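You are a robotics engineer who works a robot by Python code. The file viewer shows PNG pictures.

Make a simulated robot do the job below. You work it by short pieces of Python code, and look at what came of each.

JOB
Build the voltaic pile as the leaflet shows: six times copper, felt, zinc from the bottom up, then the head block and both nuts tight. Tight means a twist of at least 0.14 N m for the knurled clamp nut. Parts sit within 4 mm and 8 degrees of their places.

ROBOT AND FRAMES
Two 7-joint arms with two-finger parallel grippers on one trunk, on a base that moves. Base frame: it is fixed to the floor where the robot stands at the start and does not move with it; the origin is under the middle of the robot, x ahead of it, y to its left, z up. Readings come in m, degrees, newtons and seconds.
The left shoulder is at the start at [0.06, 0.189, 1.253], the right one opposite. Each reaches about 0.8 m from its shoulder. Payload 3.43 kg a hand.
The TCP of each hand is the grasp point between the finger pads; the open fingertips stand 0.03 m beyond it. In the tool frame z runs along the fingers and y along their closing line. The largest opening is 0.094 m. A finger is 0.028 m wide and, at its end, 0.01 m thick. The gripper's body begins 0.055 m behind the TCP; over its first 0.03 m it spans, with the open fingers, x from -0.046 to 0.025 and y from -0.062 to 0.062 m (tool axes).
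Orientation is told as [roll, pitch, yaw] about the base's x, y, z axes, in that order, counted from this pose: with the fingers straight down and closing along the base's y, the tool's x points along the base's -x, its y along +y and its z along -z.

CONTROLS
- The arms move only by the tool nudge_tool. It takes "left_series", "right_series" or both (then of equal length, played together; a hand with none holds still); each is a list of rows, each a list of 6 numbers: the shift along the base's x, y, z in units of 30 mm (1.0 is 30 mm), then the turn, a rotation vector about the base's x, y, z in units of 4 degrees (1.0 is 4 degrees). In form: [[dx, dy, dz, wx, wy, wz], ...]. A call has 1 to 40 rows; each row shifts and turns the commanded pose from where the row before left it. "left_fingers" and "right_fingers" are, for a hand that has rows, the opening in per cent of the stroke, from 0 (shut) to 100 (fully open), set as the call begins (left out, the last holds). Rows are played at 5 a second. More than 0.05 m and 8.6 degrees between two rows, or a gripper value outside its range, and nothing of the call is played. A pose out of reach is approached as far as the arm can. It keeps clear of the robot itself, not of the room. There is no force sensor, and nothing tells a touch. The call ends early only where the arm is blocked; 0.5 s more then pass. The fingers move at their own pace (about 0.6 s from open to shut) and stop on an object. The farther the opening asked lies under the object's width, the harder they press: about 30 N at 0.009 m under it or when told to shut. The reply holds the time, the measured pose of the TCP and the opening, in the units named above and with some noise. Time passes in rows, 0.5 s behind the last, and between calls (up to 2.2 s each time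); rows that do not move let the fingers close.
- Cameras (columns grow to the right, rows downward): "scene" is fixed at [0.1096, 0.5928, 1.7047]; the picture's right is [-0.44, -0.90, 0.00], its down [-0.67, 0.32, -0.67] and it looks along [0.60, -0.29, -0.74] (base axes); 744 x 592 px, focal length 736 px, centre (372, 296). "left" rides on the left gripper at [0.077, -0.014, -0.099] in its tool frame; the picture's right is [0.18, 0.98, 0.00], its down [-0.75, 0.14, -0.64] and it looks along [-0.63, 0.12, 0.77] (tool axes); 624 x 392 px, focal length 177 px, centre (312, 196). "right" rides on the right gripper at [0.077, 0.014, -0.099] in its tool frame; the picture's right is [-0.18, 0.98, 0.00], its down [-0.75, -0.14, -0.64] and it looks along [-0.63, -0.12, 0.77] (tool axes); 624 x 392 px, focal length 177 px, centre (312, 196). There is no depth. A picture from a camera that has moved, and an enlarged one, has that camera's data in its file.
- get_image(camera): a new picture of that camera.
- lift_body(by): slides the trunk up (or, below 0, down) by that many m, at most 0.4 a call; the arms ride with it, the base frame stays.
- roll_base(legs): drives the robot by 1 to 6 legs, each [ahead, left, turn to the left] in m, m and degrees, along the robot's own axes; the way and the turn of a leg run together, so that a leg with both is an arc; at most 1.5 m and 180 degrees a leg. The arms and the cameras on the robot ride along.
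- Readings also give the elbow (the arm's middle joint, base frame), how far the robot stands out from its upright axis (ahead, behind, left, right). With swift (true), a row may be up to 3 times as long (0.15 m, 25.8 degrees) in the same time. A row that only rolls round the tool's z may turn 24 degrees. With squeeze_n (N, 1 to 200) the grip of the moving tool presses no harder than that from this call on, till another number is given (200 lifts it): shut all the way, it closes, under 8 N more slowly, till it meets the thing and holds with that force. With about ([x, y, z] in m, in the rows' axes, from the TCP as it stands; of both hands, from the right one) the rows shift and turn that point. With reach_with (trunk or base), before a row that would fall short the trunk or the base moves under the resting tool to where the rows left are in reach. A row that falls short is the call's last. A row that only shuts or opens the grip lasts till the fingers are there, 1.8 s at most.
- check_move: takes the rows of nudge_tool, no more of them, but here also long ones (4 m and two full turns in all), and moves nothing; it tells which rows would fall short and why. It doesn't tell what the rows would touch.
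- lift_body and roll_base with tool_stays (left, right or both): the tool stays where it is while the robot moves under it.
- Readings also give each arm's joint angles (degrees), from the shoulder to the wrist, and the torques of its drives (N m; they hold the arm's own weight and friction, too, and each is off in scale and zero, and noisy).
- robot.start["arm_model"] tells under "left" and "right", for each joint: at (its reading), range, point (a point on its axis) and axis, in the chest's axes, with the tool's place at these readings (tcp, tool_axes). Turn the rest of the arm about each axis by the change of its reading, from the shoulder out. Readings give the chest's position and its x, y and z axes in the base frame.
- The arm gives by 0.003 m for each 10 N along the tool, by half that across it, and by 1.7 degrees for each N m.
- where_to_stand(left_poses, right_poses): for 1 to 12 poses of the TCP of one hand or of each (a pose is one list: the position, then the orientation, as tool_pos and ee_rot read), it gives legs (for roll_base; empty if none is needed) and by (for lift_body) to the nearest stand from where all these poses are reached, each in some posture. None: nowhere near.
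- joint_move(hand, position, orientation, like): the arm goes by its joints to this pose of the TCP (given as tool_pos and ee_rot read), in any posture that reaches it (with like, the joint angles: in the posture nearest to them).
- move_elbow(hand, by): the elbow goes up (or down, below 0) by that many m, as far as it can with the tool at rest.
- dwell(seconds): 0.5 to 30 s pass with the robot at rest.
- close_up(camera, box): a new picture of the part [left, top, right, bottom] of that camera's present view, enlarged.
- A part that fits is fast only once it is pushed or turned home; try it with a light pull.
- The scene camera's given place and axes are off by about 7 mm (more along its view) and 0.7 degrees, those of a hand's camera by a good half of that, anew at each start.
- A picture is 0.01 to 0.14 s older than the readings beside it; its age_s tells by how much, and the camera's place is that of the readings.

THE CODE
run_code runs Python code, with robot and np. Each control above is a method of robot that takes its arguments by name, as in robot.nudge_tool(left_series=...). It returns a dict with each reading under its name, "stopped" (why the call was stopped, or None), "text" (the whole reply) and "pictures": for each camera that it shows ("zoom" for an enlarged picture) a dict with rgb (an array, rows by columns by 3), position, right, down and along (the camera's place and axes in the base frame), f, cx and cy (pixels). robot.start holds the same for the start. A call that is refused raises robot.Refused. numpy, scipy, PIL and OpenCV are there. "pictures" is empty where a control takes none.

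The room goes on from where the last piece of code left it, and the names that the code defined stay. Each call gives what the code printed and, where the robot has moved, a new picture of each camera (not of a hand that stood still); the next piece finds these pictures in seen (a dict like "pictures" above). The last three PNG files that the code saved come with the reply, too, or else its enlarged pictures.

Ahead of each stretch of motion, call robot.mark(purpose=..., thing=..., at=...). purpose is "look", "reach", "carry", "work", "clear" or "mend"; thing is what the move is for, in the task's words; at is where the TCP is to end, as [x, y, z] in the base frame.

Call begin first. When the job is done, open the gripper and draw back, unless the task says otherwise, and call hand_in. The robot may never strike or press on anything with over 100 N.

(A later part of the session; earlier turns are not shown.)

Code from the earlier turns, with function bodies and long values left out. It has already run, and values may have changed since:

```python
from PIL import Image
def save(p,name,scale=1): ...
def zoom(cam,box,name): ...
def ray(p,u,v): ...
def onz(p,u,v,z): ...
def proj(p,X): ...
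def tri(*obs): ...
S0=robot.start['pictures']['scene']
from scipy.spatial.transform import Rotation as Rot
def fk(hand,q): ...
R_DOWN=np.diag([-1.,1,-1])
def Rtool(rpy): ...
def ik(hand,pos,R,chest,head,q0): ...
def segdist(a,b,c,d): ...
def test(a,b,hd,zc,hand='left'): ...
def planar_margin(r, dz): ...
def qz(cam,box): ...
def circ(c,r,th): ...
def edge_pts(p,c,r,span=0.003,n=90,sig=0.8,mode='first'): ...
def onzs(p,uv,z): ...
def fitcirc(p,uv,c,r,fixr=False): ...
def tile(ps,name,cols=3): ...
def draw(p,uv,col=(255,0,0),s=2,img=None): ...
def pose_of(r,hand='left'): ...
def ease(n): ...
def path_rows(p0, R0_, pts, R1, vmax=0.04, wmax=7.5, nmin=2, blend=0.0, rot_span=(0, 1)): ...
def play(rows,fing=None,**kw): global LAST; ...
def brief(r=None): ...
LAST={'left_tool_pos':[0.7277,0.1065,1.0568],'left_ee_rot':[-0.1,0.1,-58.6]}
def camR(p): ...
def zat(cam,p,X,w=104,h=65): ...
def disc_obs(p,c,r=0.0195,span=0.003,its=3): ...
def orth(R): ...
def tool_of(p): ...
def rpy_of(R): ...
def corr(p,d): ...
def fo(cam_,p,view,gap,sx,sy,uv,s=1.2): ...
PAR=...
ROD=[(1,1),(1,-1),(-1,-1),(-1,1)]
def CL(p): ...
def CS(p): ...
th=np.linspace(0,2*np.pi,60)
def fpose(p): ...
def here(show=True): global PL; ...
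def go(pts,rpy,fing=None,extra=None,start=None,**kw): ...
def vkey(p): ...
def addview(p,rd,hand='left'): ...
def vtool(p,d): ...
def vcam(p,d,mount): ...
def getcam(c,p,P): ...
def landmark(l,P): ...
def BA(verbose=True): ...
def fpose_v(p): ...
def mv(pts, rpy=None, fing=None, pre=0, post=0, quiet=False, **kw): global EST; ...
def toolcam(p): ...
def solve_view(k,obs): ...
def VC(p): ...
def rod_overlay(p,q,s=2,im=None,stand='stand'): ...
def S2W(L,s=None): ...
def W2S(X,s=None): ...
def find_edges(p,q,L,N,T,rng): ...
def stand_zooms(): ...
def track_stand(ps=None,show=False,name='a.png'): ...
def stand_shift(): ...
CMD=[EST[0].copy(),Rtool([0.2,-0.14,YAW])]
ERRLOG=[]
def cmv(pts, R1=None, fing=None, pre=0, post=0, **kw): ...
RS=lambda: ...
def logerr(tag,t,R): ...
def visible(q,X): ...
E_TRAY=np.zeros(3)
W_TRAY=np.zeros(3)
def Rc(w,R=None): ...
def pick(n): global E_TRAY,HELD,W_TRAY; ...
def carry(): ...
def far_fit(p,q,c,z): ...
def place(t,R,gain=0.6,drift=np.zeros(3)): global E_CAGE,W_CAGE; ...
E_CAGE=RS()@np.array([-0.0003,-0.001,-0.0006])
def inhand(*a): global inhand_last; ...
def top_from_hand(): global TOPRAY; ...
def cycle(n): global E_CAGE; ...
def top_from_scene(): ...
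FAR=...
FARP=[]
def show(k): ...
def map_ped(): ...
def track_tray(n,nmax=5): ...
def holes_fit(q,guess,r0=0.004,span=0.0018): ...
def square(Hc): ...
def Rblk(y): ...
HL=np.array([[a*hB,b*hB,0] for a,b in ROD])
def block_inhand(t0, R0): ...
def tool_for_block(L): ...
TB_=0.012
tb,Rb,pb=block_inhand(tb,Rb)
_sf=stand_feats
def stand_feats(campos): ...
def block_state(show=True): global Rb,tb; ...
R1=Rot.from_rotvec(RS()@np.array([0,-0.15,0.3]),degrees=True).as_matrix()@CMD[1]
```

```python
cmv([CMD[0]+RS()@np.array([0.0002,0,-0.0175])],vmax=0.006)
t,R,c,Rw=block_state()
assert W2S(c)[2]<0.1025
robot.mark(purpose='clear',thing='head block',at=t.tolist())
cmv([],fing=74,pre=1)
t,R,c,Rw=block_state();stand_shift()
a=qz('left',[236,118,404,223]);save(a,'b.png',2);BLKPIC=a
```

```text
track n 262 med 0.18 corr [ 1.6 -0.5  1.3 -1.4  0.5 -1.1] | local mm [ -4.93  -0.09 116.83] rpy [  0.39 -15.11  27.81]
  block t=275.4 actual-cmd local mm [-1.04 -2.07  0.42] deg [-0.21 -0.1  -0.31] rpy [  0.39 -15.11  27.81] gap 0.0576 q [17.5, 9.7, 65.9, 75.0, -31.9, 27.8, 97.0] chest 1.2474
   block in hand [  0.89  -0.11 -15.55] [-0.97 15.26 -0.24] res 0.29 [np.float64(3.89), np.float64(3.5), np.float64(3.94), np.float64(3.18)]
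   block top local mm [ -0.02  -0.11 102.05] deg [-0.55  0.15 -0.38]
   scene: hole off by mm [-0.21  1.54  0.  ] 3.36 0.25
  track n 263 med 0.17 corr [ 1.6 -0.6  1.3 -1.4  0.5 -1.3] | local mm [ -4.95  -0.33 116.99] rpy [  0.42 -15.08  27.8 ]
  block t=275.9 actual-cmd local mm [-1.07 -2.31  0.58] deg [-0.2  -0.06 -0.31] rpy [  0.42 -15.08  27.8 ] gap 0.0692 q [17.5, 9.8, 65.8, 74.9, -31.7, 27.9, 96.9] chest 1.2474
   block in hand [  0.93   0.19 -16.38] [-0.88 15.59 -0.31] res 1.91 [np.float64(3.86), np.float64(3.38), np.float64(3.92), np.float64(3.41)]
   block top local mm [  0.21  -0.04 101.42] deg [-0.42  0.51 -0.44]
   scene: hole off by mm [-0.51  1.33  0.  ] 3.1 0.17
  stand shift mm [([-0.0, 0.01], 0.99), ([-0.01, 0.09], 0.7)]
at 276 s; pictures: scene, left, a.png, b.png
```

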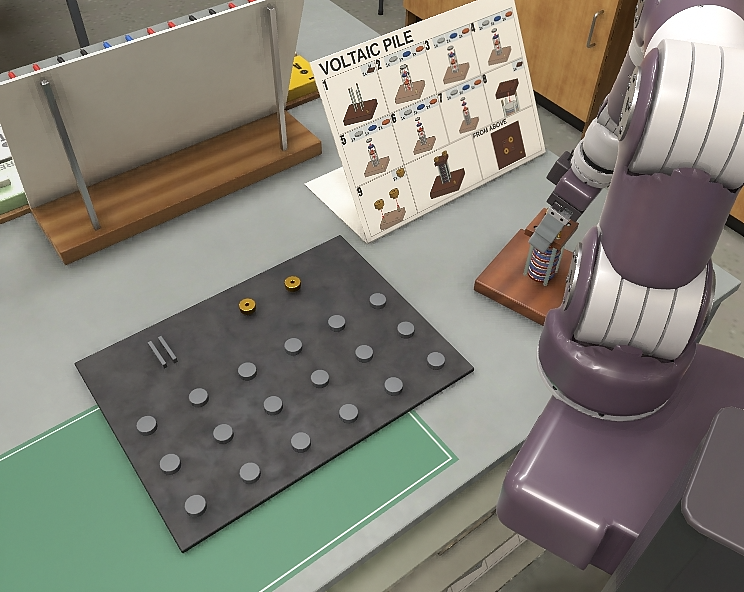

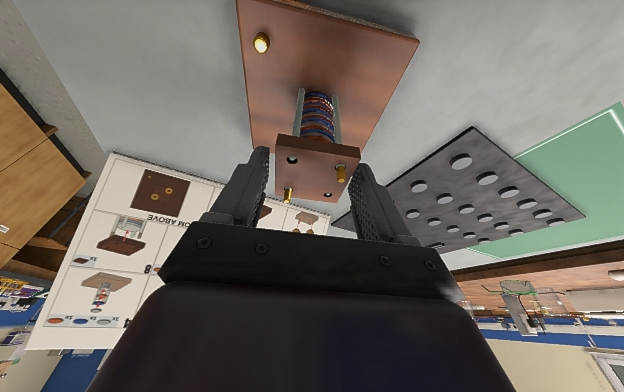

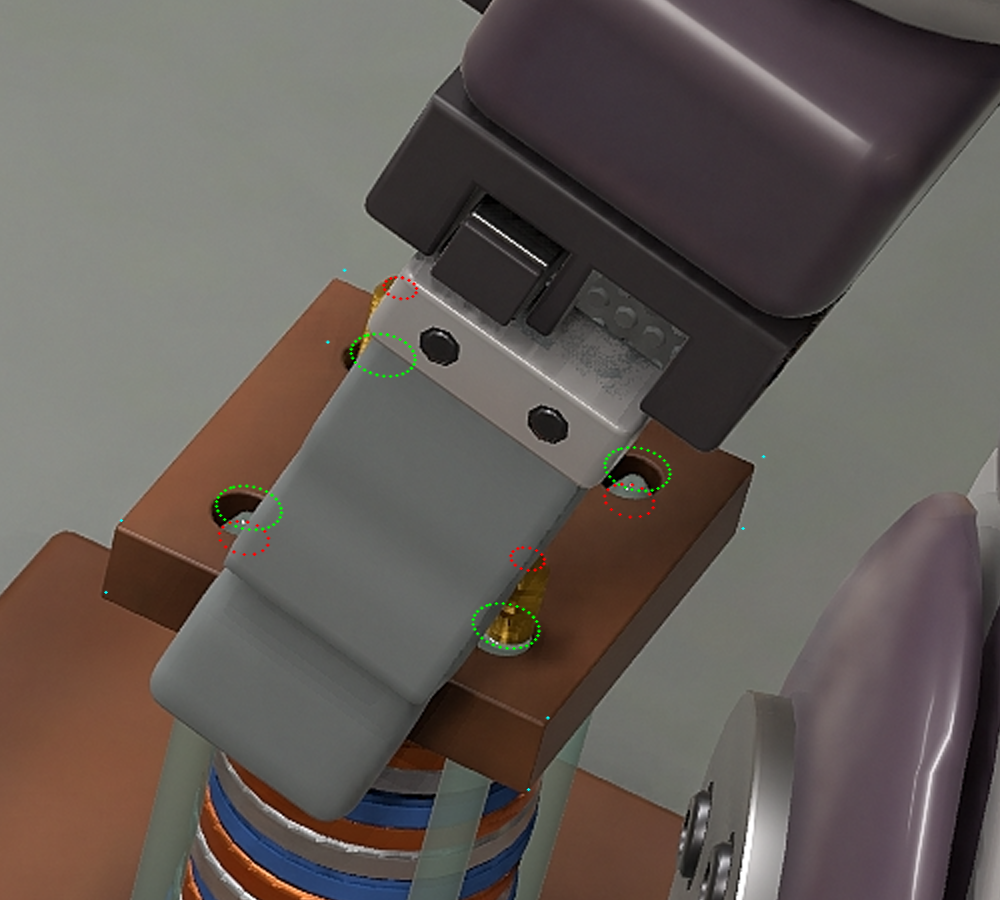

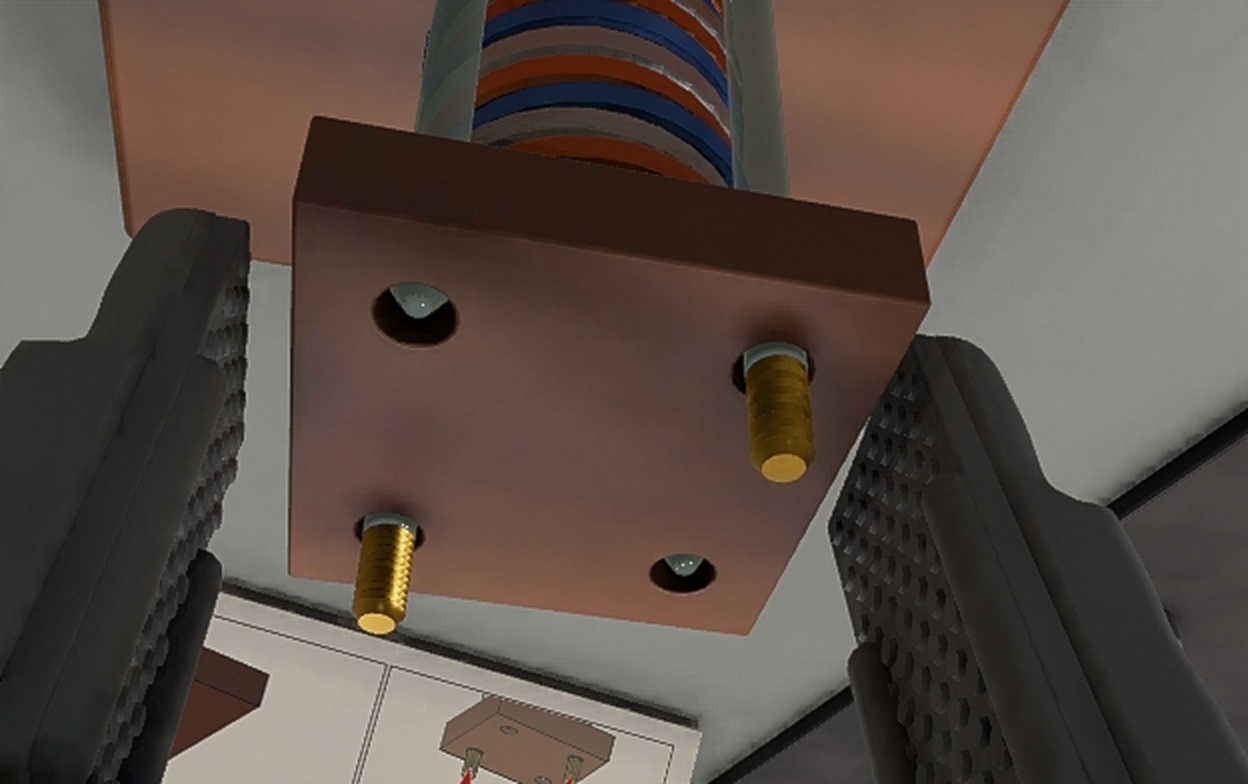

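```python
NS={k:zat('scene',CS(S0),FAR[k],124,99) for k in('nutA','nutB')}
NUT={}
for k in NS:
    obs=[]
    for q in [CS(NS[k])]+[VC(p) for a,b,p in FARP if a==k and b in('A2','A3','block')]:
        c=FAR[k].copy()
        # bright top face: fit its outline
        r=0.0112
        for it in range(3):
            uv,ths=edge_pts(q,c,r,span=0.004 if it==0 else 0.002,n=96,mode='max');c,r,e=fitcirc(q,uv,c,r)
        obs.append((q,*proj(q,c)));print(k,c,round(r*1000,2),np.median(np.abs(e)).round(2))
    NUT[k],e=tri(*obs);print(k,NUT[k],np.round(np.array(e)*1000,2))
    q=CS(NS[k]);uv,ths=edge_pts(q,NUT[k],0.0112,span=0.002,n=240,mode='max');X=onzs(q,uv,NUT[k][2])-NUT[k];rr=np.hypot(X[:,0],X[:,1]);an=np.arctan2(X[:,1],X[:,0])
    z=((rr-np.median(rr)).clip(-.0004,.0004)*np.exp(12j*an)).mean();print(' mean r',np.median(rr),'corner angle',np.degrees(np.angle(z))/12,abs(z))
    NUT[k+'ang']=np.degrees(np.angle(z))/12
ims=[]
for a,b,p in FARP:
    if b in('block','A2','A3'):
        q=VC(p);im=None;an=np.radians(NUT[a+'ang']+np.arange(12)*30)
        for dz,col in((-0.0003,(255,0,0)),(-0.012,(0,255,0))): im=draw(p,proj(q,circ(NUT[a]+[0,0,dz],0.012,an)),col,s=2,img=im)
        im=draw(p,proj(q,circ(NUT[a]+[0,0,-0.0175],0.007,th[::2])),(0,255,255),s=2,img=im)
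        ims.append(np.clip((im/255.)**0.6*255,0,255).astype(np.uint8)[:, 200:1050])
tile(ims,'a.png',2)
```

```text
nutA [0.8472 0.3582 0.876 ] 11.88 0.15
nutA [0.8465 0.3583 0.876 ] 11.79 0.17
nutA [0.8469 0.3604 0.876 ] 12.08 0.15
nutA [0.849  0.3575 0.8742] [0.16 0.18 0.09]
 mean r 0.01195244759335119 corner angle 10.404831786591195 7.788845683287072e-05
nutB [0.8328 0.4368 0.876 ] 11.84 0.1
nutB [0.8317 0.4375 0.876 ] 11.95 0.16
nutB [0.8328 0.4379 0.876 ] 12.02 0.1
nutB [0.8345 0.4365 0.8742] [0.04 0.16 0.2 ]
 mean r 0.01187589637732317 corner angle 9.987116353446956 8.827205782119271e-05
at 276 s; pictures: a.png
```

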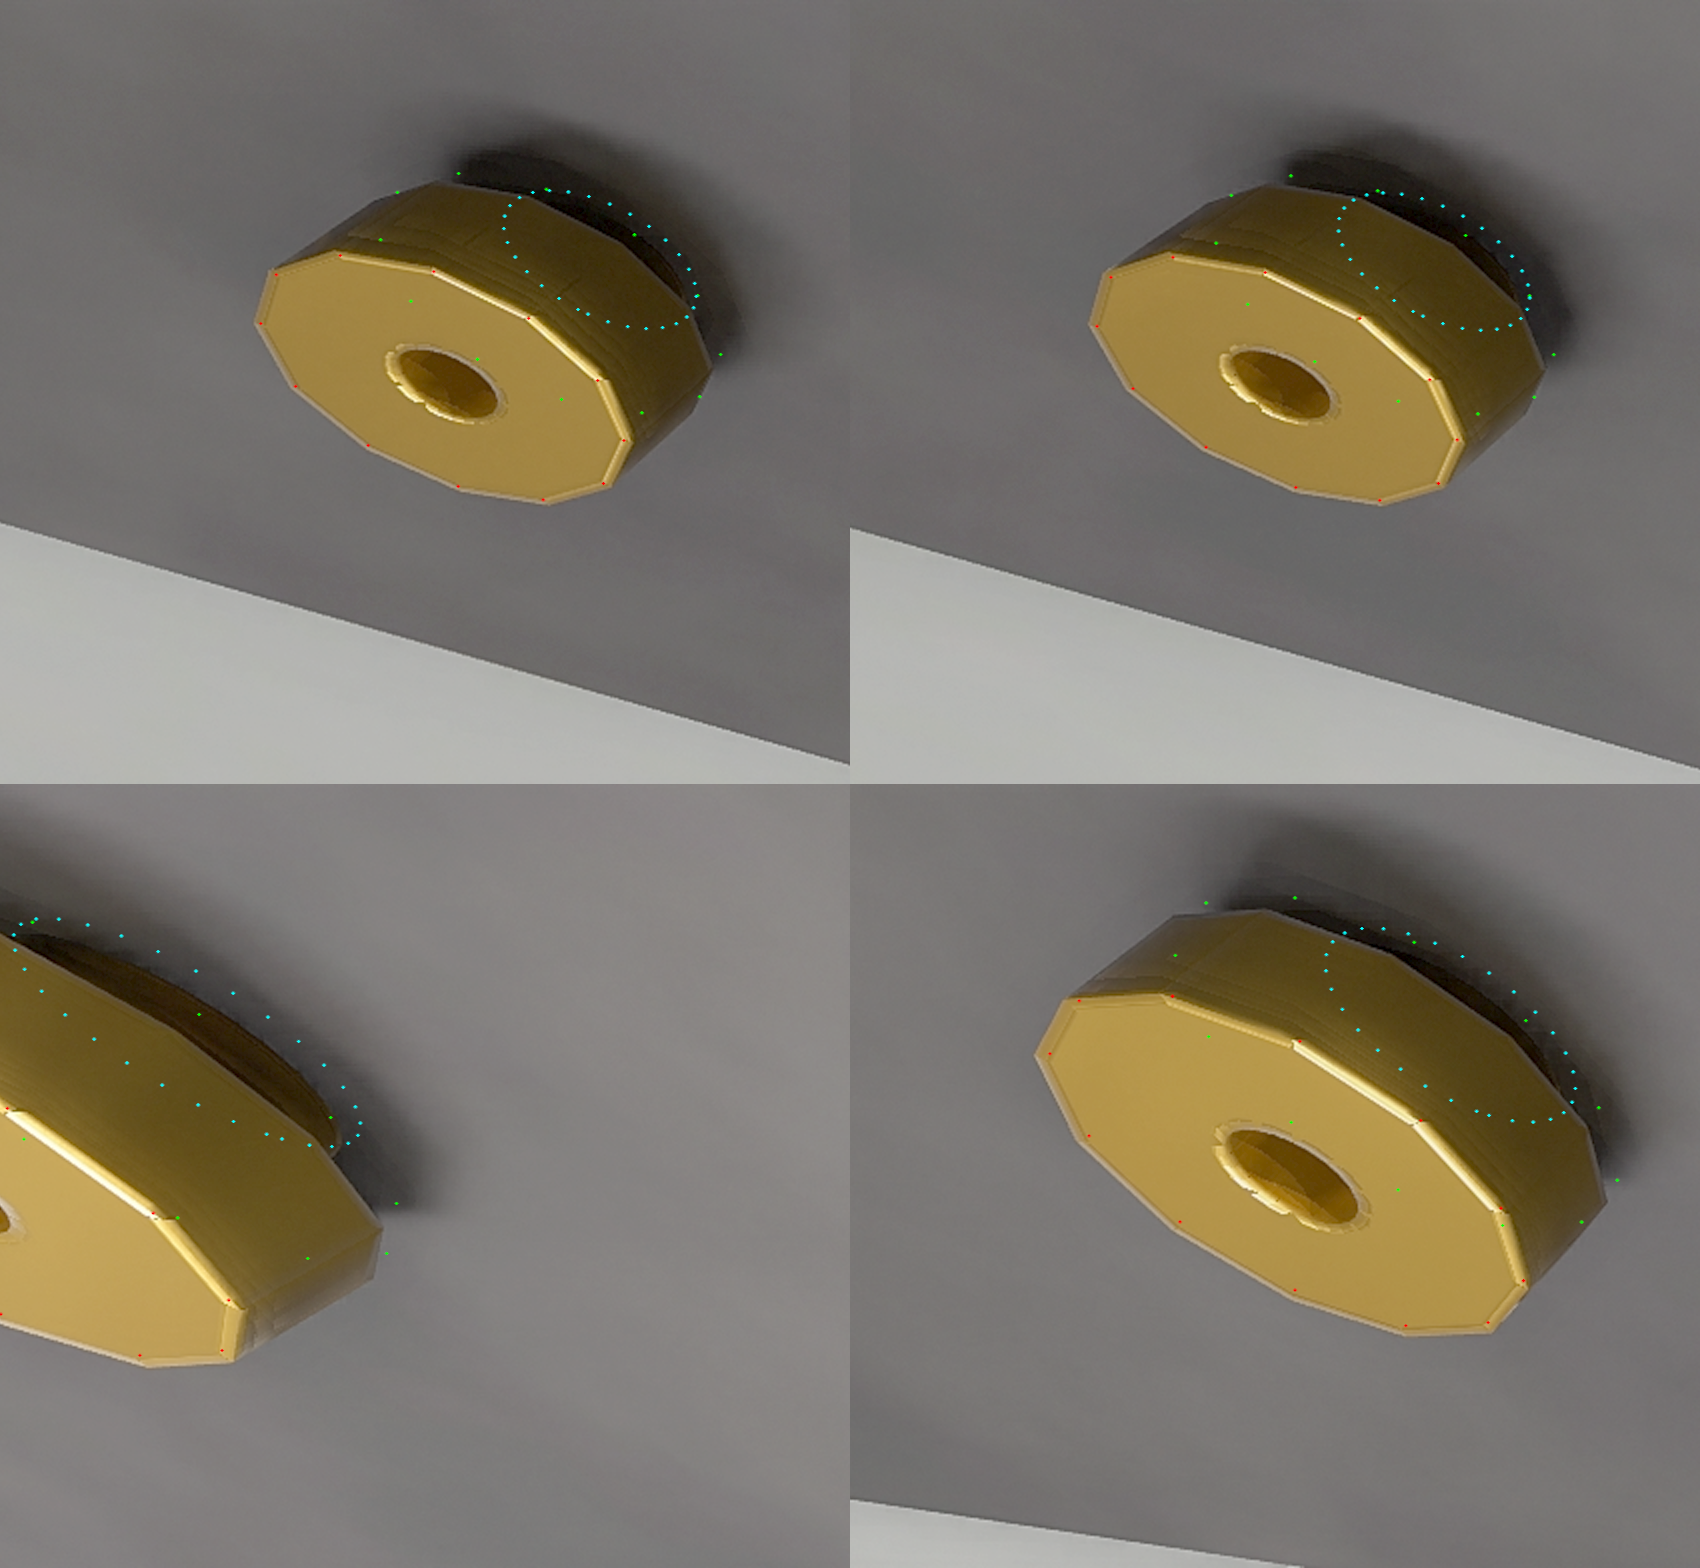

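```python
NZ=0.0195 # nut's top under the TCP
RN=Rtool([0,0,25.3])
GN=NUT['nutA']+[0,0,NZ]
robot.mark(purpose='reach',thing='first nut',at=GN.tolist())
top=np.r_[CMD[0][:2],S2W([0,0,0.178])[2]];d=np.r_[GN[:2]-top[:2],0];d/=np.linalg.norm(d)
hv=GN+[0,0,0.02]-E_TRAY
cmv([top,top+d*.10,hv+[0,0,.05],hv],Rc(W_TRAY,RN),blend=[(0.025,0.05),(0.05,0.06),(0.07,0.04)],vmax=0.045,rot_span=(0.15,0.8))
def nut_fit(q,c,r=0.0118,span=0.003):
    c=np.array(c,float)
    for it in range(3):
        uv,ths=edge_pts(q,c,r,span=span if it==0 else 0.0015,n=96,mode='max');c,r,e=fitcirc(q,uv,c,r)
    return c,r,np.median(np.abs(e)),uv
t,R,_=track_tray(None);logerr('hover nut',t,R)
p=zat('left',VC(PL),NUT['nutA']);c,r,e,uv=nut_fit(VC(p),NUT['nutA']);h=holes_fit(VC(p),[c],r0=0.0031,span=0.001)[0]
print(np.round((c-NUT['nutA'])*1000,2),r,e,np.round((h[0]-NUT['nutA'])*1000,2),h[1:3])
Image.fromarray(draw(p,h[3],img=draw(p,uv))).save('a.png')
SB=zat('scene',CS(S0),S2W([0,0,0.09]),124,99);save(SB,'b.png',2)
```

```text
tray track ['A4', 'A3', 'A2'] res 0.6 corr [ 0.7  0.2 -0.5]
  hover nut t=280.0 actual-cmd local mm [-1.54 -1.33  0.19] deg [-0.4   0.28  0.15] rpy [ 0.14  0.18 25.66] gap 0.0692 q [76.6, 55.1, 35.7, 48.7, -0.1, 40.7, 7.7] chest 1.2469
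[-1.96 -0.6   0.  ] 0.011136155077888009 0.5931823487033052 [-1.52 -1.02  0.  ] (np.float64(0.0029227001164207587), np.float64(0.4477044151051518))
at 280 s; pictures: scene, left, a.png, b.png
```

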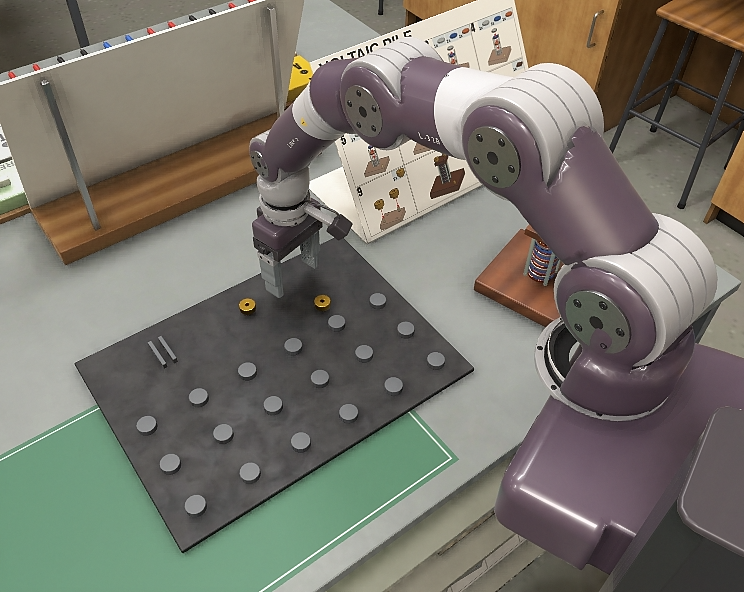

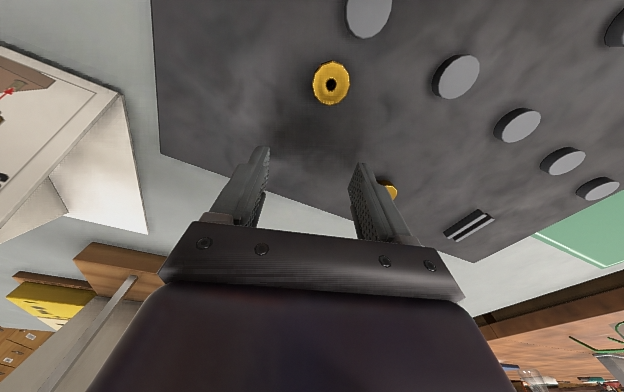

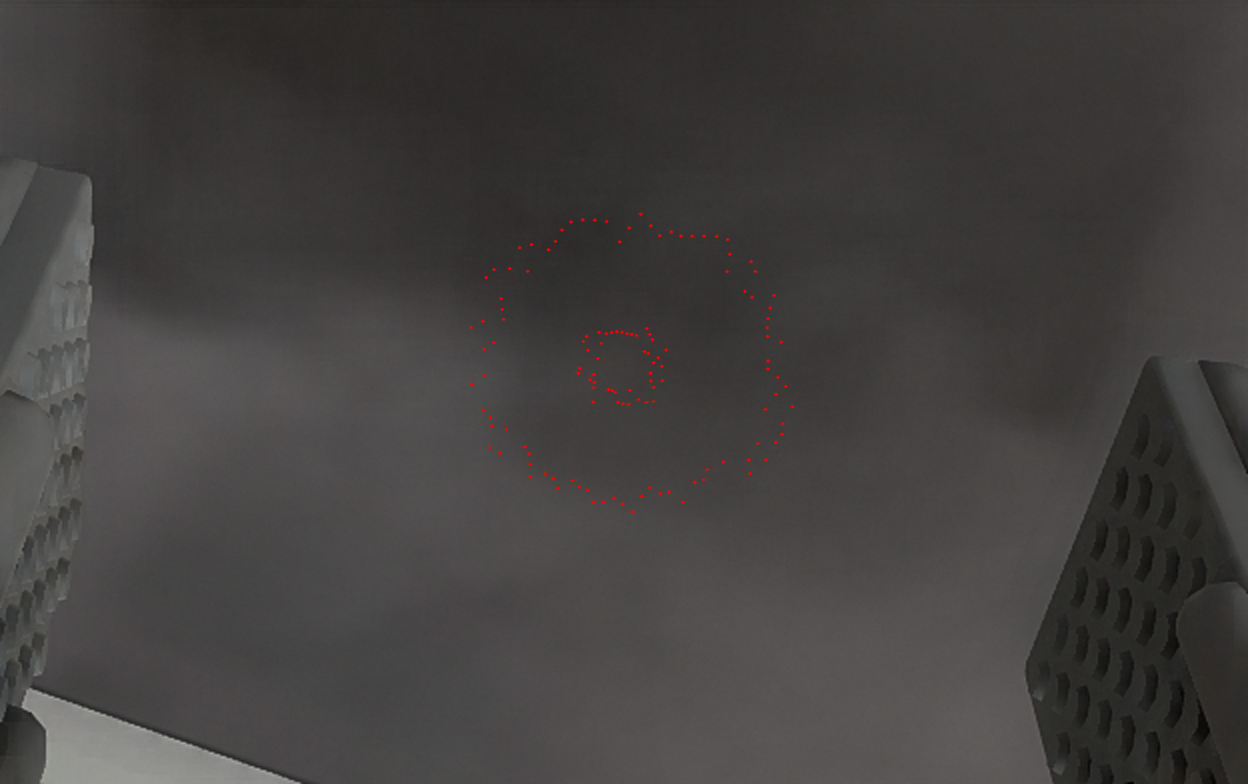

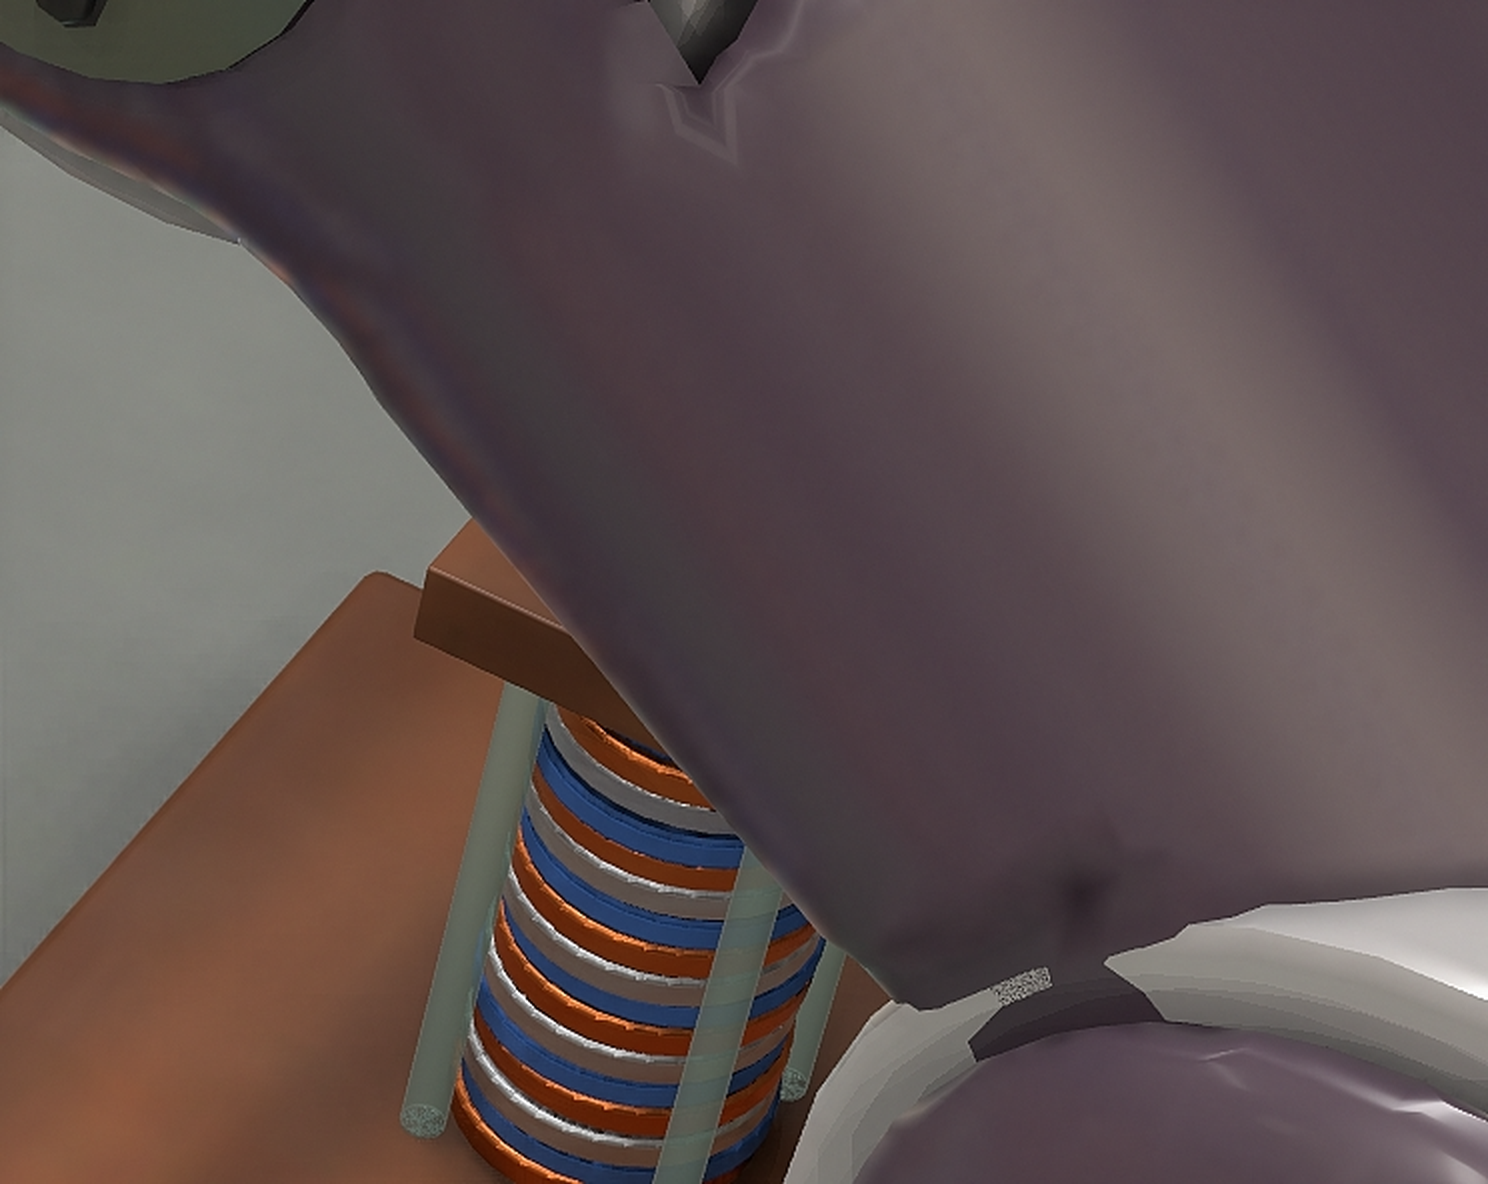

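```python
g=onz(CS(S0),322,301,0.8742);ps=zat('scene',CS(S0),g,124,99);p=zat('left',VC(PL),g,120,75)
cs,rs_,es,uvs=nut_fit(CS(ps),g,span=0.004);c,r,e,uv=nut_fit(VC(p),cs,span=0.004)
print(cs,rs_,es,c,r,e,tri((CS(ps),*proj(CS(ps),cs)),(VC(p),*proj(VC(p),c))),'moved',c-NUT['nutA'])
def nut_angle(q,c):
    uv,ths=edge_pts(q,c,0.0119,span=0.0012,n=240,mode='max');X=onzs(q,uv,c[2])-c;rr=np.hypot(X[:,0],X[:,1]);an=np.arctan2(X[:,1],X[:,0])
    z=((rr-np.median(rr)).clip(-.0004,.0004)*np.exp(12j*an)).mean();return np.degrees(np.angle(z))/12,abs(z)*1000
print(nut_angle(CS(ps),cs),nut_angle(VC(p),c))
pb=zat('scene',CS(S0),NUT['nutB'],124,99);print('other nut',nut_fit(CS(pb),NUT['nutB'])[:3],NUT['nutB']);stand_shift()
tile([draw(p,uv,s=1),draw(ps,uvs,s=1)],'a.png',2)
print(LAST['text'])
```

```text
[0.7934 0.3316 0.8742] 0.011955541155212579 0.14579576964941515 [0.7935 0.3309 0.8742] 0.011727886563080511 0.16796431533752654 (array([0.7937, 0.3312, 0.8736]), [0.00027322833449131944, 0.0002732283344914102]) moved [-0.0554 -0.0267  0.    ]
(np.float64(5.935278017770549), np.float64(0.06254454444160444)) (np.float64(6.101881157301105), np.float64(0.07897282229299912))
other nut (array([0.8344, 0.4365, 0.8742]), np.float64(0.011874106981572609), np.float64(0.11818413019985992)) [0.8345 0.4365 0.8742]
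  stand shift mm [([-0.01, 0.02], 0.99), ([-0.02, 0.08], 0.67)]
t: 280.0
left_tool_pos: [0.8489, 0.3553, 0.9132]
left_ee_rot: [0.2, 0.3, 25.7]
left_finger_gap: 0.0692
left_joint angles: [76.6, 55.1, 35.7, 48.7, -0.1, 40.7, 7.7]
left_joint torques: [-2.1, -22.01, -9.71, -5.68, -0.1, 0.04, -0.05]
left_elbow: [0.6536, 0.2923, 1.3029]
right_tool_pos: [0.2383, -0.1897, 1.0666]
right_ee_rot: [-0.1, 0.1, -58.5]
right_finger_gap: 0.0941
right_joint angles: [-10.6, 15.9, 14.4, 133.0, 0.0, 16.8, 10.6]
right_joint torques: [-0.28, -8.62, -5.74, -2.46, 0.0, 0.09, 0.01]
right_elbow: [0.1622, -0.1062, 1.5221]
left joints allow a turn about the tool's z of: [180.0, -160.0]
trunk travel left (down, up): [-0.822, 0.168]
robot x, y, heading: [0.19, 0.1561, -58.5]
stands out: [0.367, 0.263, 0.717, 0.263]
chest position: [0.1917, 0.1575, 1.2469]
chest axes: [[0.5222, -0.8528, -0.0007], [0.8528, 0.5222, -0.0018], [0.0018, 0.0003, 1.0]]
at 280 s; pictures: a.png
```

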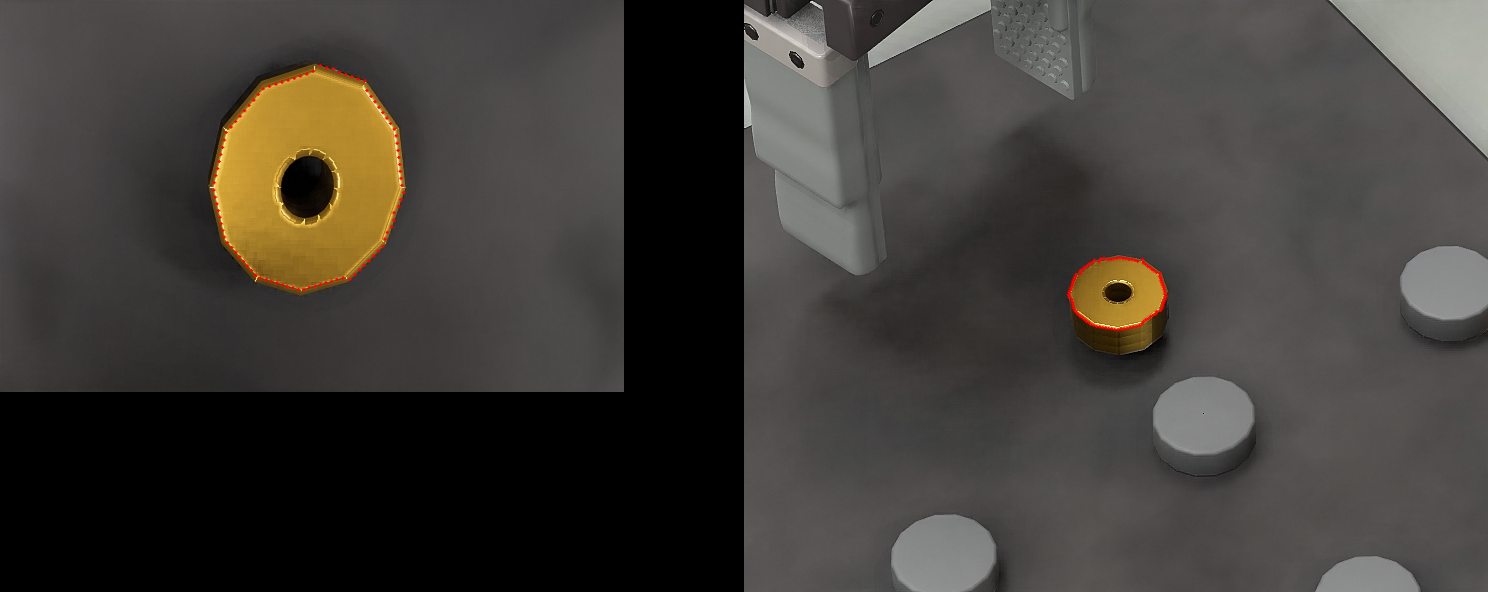

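```python
NUT['nutA']=np.array([0.7935,0.3313,0.8742]);RN=Rtool([0,0,21.0]);GN=NUT['nutA']+[0,0,NZ]
robot.mark(purpose='reach',thing='first nut',at=GN.tolist())
e,w=ERRLOG[-1][1:];E_TRAY=0.5*E_TRAY+0.5*e
cmv([GN+[0,0,0.016]-E_TRAY],Rc([-0.35,0.22,0],RN),fing=40,vmax=0.025)
def nut_grip(k):
    t,R,_=track_tray(None);logerr('hover nut',t,R)
    p=zat('left',VC(PL),NUT[k]);c,r,e,uv=nut_fit(VC(p),NUT[k]);print('   nut off mm',np.round((c-NUT[k])*1000,2),round(r*1000,2),round(e,2),nut_angle(VC(p),c))
    assert np.linalg.norm(c-NUT[k])<0.0015 and e<0.3
    c=0.5*(c+NUT[k])
    cmv([CMD[0]+(c+[0,0,NZ]-t)],vmax=0.01)
    t,R,_=track_tray(None);logerr('at nut',t,R);print('   nut in the hand frame mm',np.round(R_DOWN@R.T@(c-t)*1000,2))
    return t,R,c
t,R,c=nut_grip('nutA')
p=qz('left',[262,135,366,200]);save(p,'a.png',1.5)
```

```text
tray track ['A5', 'A6', 'A4', 'B4', 'A3'] res 0.8 corr [1.1 1.1 0.1]
  hover nut t=281.3 actual-cmd local mm [-1.81 -0.61 -0.55] deg [-0.31 -0.18 -0.09] rpy [-0.11 -0.39 20.91] gap 0.0373 q [75.8, 42.1, 46.7, 62.2, 0.1, 28.5, 3.6] chest 1.2469
   nut off mm [-0.03 -0.22  0.  ] 11.57 0.17 (np.float64(6.800788212494413), np.float64(0.04301924708815456))
   tray track ['A5', 'A6', 'A4', 'B4', 'A3'] res 0.8 corr [ 0.2  0.4 -0.7]
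  at nut t=282.3 actual-cmd local mm [-1.7  -0.93 -0.91] deg [-0.32  0.09 -0.1 ] rpy [-0.02 -0.13 20.9 ] gap 0.0373 q [75.7, 45.2, 46.3, 60.4, 0.1, 28.0, 3.6] chest 1.2469
   nut in the hand frame mm [ -0.2    0.32 -19.13]
at 282 s; pictures: scene, left, a.png
```

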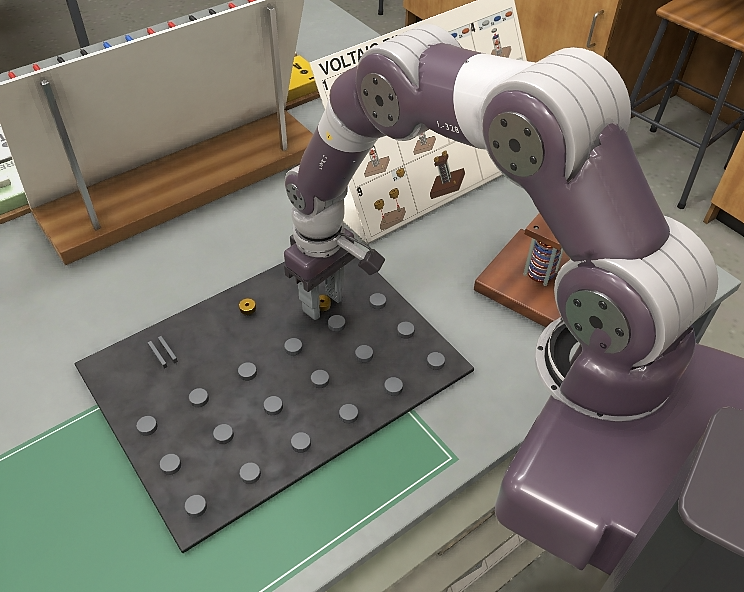

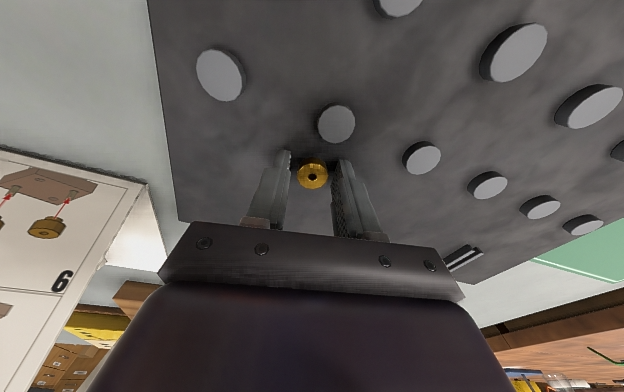

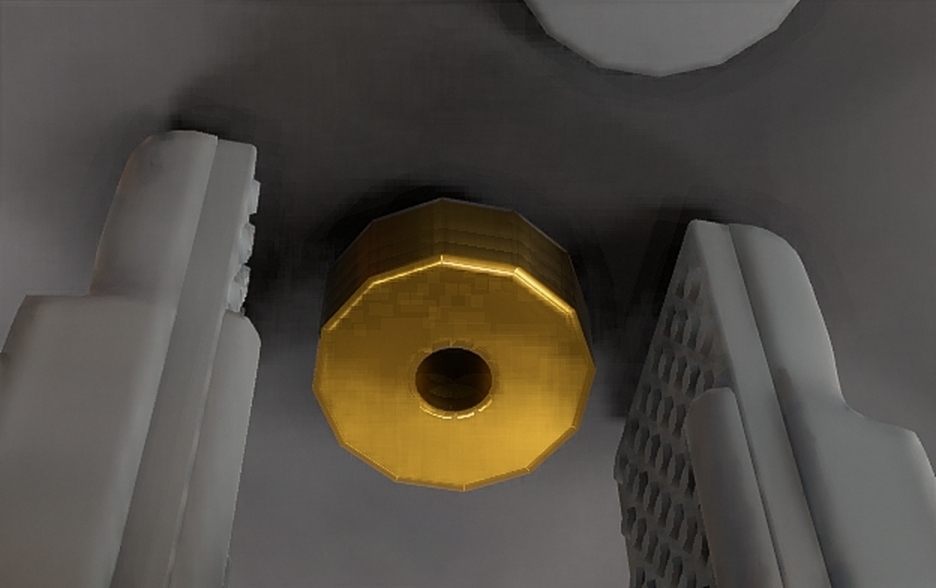

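```python
cmv([],fing=22,pre=1);print('gap',LAST['left_finger_gap']);assert 0.022<LAST['left_finger_gap']<0.0255
def nut_inhand(z):
    p=qz('left',[262,140,366,205]);q=toolcam(p)
    h=holes_fit(q,[[0,0,z-0.0004]],r0=0.0031,span=0.0013)[0]
    c=np.array([0,0,z-0.0004]);uv,ths=edge_pts(q,c,0.0122,span=0.002,n=180,mode='max');m=np.cos(ths)>np.cos(np.radians(45));X=onzs(q,uv[m],c[2])
    xf=np.median(X[:,0]-np.sqrt(0.01215**2-X[:,1]**2))
    print('   nut in hand: hole mm',np.round(h[0][:2]*1000,2),'r',round(h[1]*1000,2),round(h[2],2),'x by far edge',round(xf*1000,2))
    return h[0],xf,p
t,R,_=track_tray(None);zN=0.8742-t[2];print(zN);hN,xf,pN0=nut_inhand(zN)
NH=0.016
def rodtip(i): return np.r_[np.array(ROD[i])*PAR['stand'][3],PAR['stand'][5]]
RI=1
robot.mark(purpose='carry',thing='first nut',at=S2W(rodtip(RI)+[0,0,NH-zN]).tolist())
hv=S2W(rodtip(RI)+[-xf,0,NH-zN+0.006])-E_CAGE;top=hv+[0,0,0.027];d=np.r_[CMD[0][:2]-top[:2],0];d/=np.linalg.norm(d)
cmv([CMD[0]+[0,0,0.07],top+d*0.12,top,hv],Rc([-0.25,0.03,-0.1]),blend=[(0.055,0.06),(0.06,0.05),(0.05,0.025)],vmax=0.042,rot_span=(0.15,0.8))
here(False);addview(PL,LAST);hN,xf,pN1=nut_inhand(zN)
a=qz('left',[262,100,406,190]);save(a,'a.png',2);A_H=a
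b=zat('scene',CS(S0),S2W([0,0,0.11]),124,99);save(b,'b.png',2);B_H=b
```

```text
gap 0.0236
   tray track ['A5', 'A6', 'A4', 'B4', 'A3'] res 1.0 corr [ 0.2  0.3 -0.6]
-0.01908423434167572
   nut in hand: hole mm [-0.24 -0.02] r 3.37 0.02 x by far edge -0.74
   nut in hand: hole mm [-0.29 -0.07] r 3.99 0.08 x by far edge -0.28
at 287 s; pictures: scene, left, a.png, b.png
```

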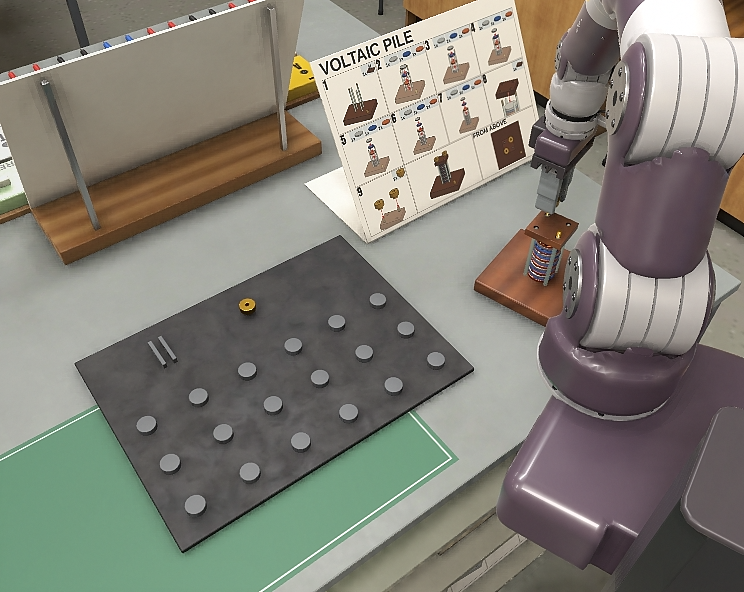

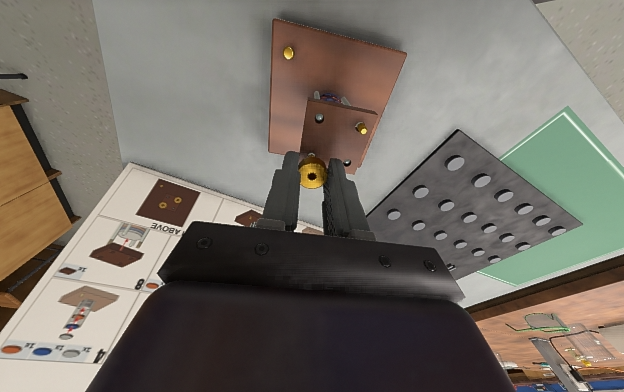

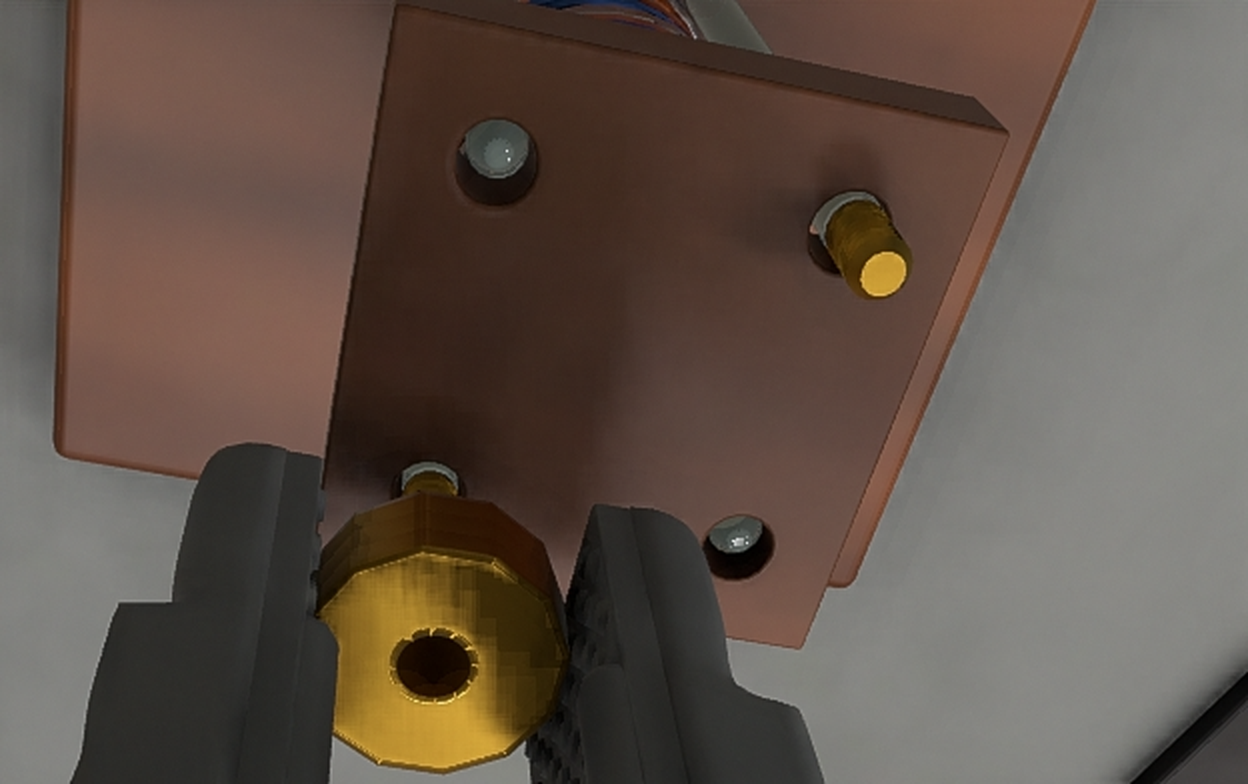

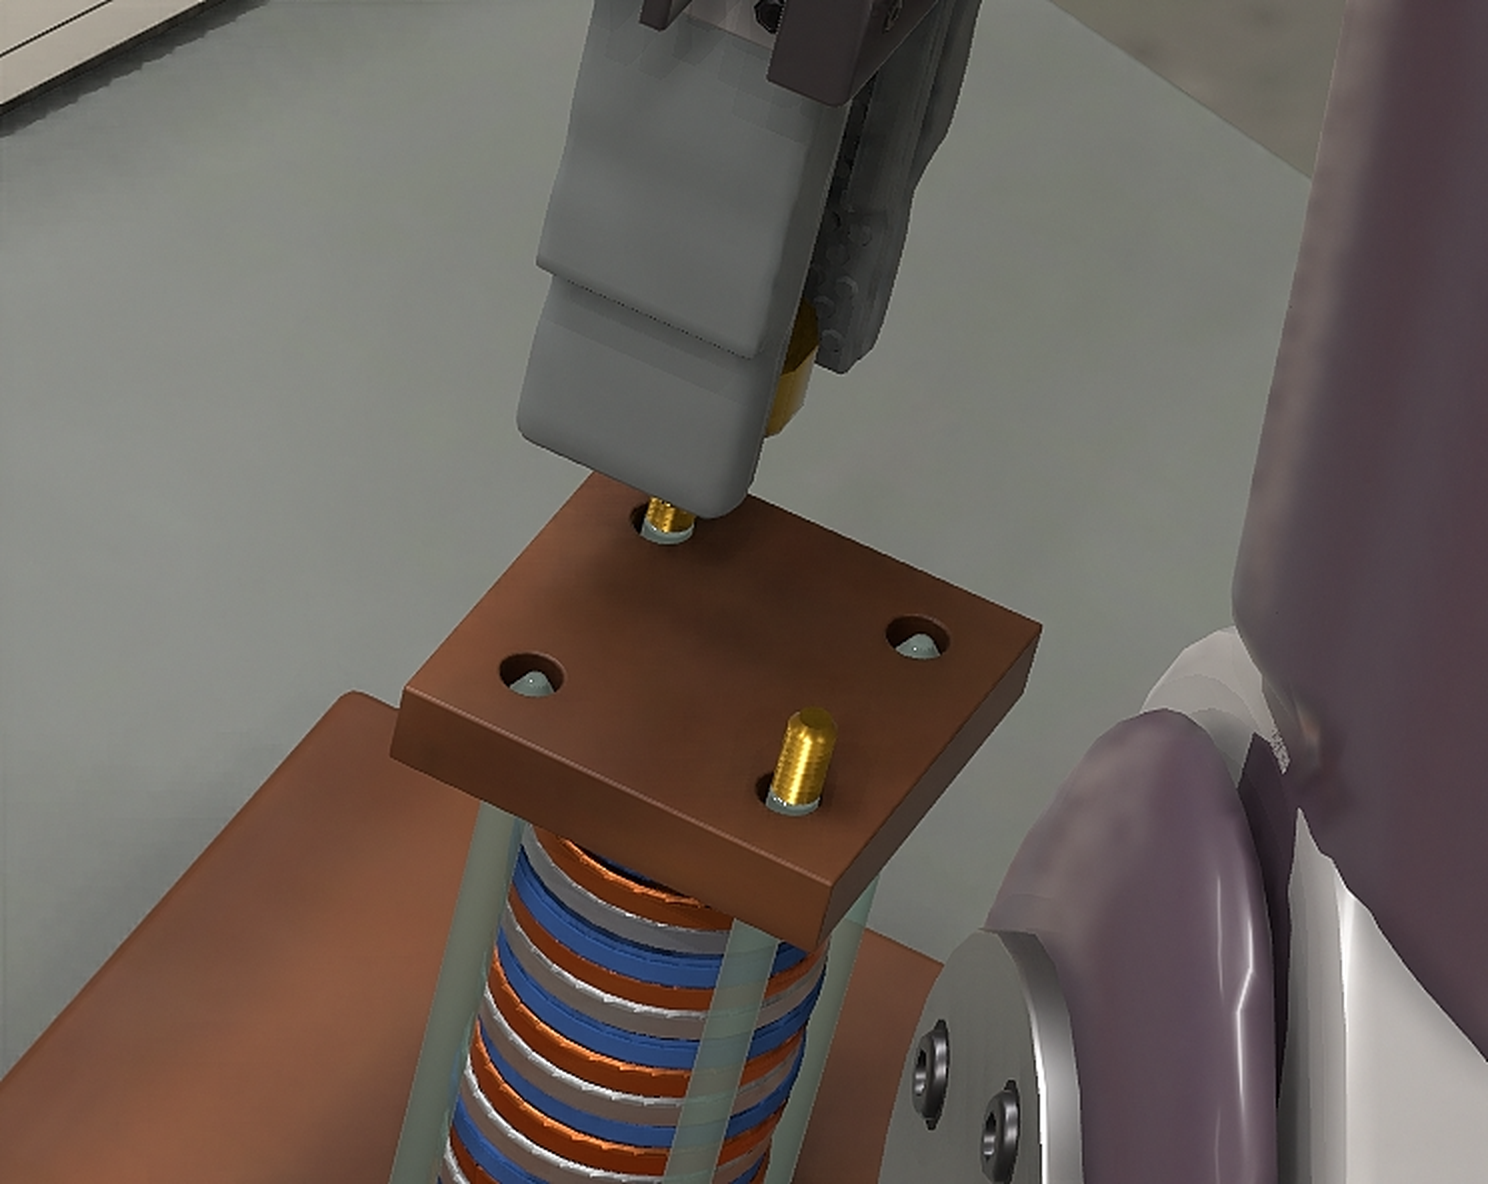

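```python
def stand_feats(campos):
    L,N,T=_sf(campos);c=W2S(campos);m=np.ones(len(T),bool)
    if c[0]<-0.083: m&=(T!='xm')
    # hidden by the block?
    for z in(0.0887,0.1007):
        P=L+(c-L)*((z-L[:,2])/(c[2]-L[:,2]))[:,None];m&=~(np.abs(P[:,:2]).max(1)<0.031)
    m&=(T!='rod3-1')
    return L[m],N[m],T[m]
def track_top(extra_tips=(3,),show=False):
    here(False);t,R=track_stand(show=show);k=vkey(PL)
    for i in extra_tips:
        X=S2W(rodtip(i));p=zat('left',VC(PL),X);h=holes_fit(VC(p),[X],r0=0.002,span=0.0009)[0]
        print('   tip %d seen off by mm'%i,np.round(RS().T@(h[0]-X)*1000,2),round(h[1]*1000,2),round(h[2],2))
    return t,R
def nut_offset(t,R,i):
    P=t+R@R_DOWN@np.array([-0.00027,-0.00005,zN-NH]);o=W2S(P)-rodtip(i);print('   nut mouth - rod tip, mm',np.round(o*1000,2));return o
t,R=track_top(show=True);logerr('nut hover',t,R);o=nut_offset(t,R,RI)
q=CS(B_H);im=rod_overlay(B_H,q)
for sx in(-1,1): im=draw(B_H,proj(q,t+R@np.array([sx*.0137,-(0.0236+.0017)/2,.03])),(0,255,0),img=im)
Image.fromarray(im[200:900,400:1100]).resize((1050,1050)).save('b.png')
```

```text
{np.str_('foot2'): (66, -0.15), np.str_('foot3'): (56, -0.3), np.str_('rod3+1'): (21, -0.33), np.str_('xm'): (47, -0.3), np.str_('ym'): (58, 0.11), np.str_('yp'): (62, 0.17)}
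  track n 310 med 0.22 corr [ 1.3 -0.2 -0.6 -2.6 -0.1 -1.5] | local mm [ 18.56 -16.69 152.67] rpy [-0.18  0.17 27.97]
   tip 3 seen off by mm [0.3  0.33 0.  ] 2.0 0.02
  nut hover t=286.8 actual-cmd local mm [-0.19 -1.56 -0.24] deg [-0.49  0.1  -0.06] rpy [-0.18  0.17 27.97] gap 0.0236 q [27.1, 18.4, 48.0, 76.8, 0.3, 36.7, 59.2] chest 1.2477
   nut mouth - rod tip, mm [0.76 0.57 5.03]
at 287 s; pictures: a.png, b.png
```

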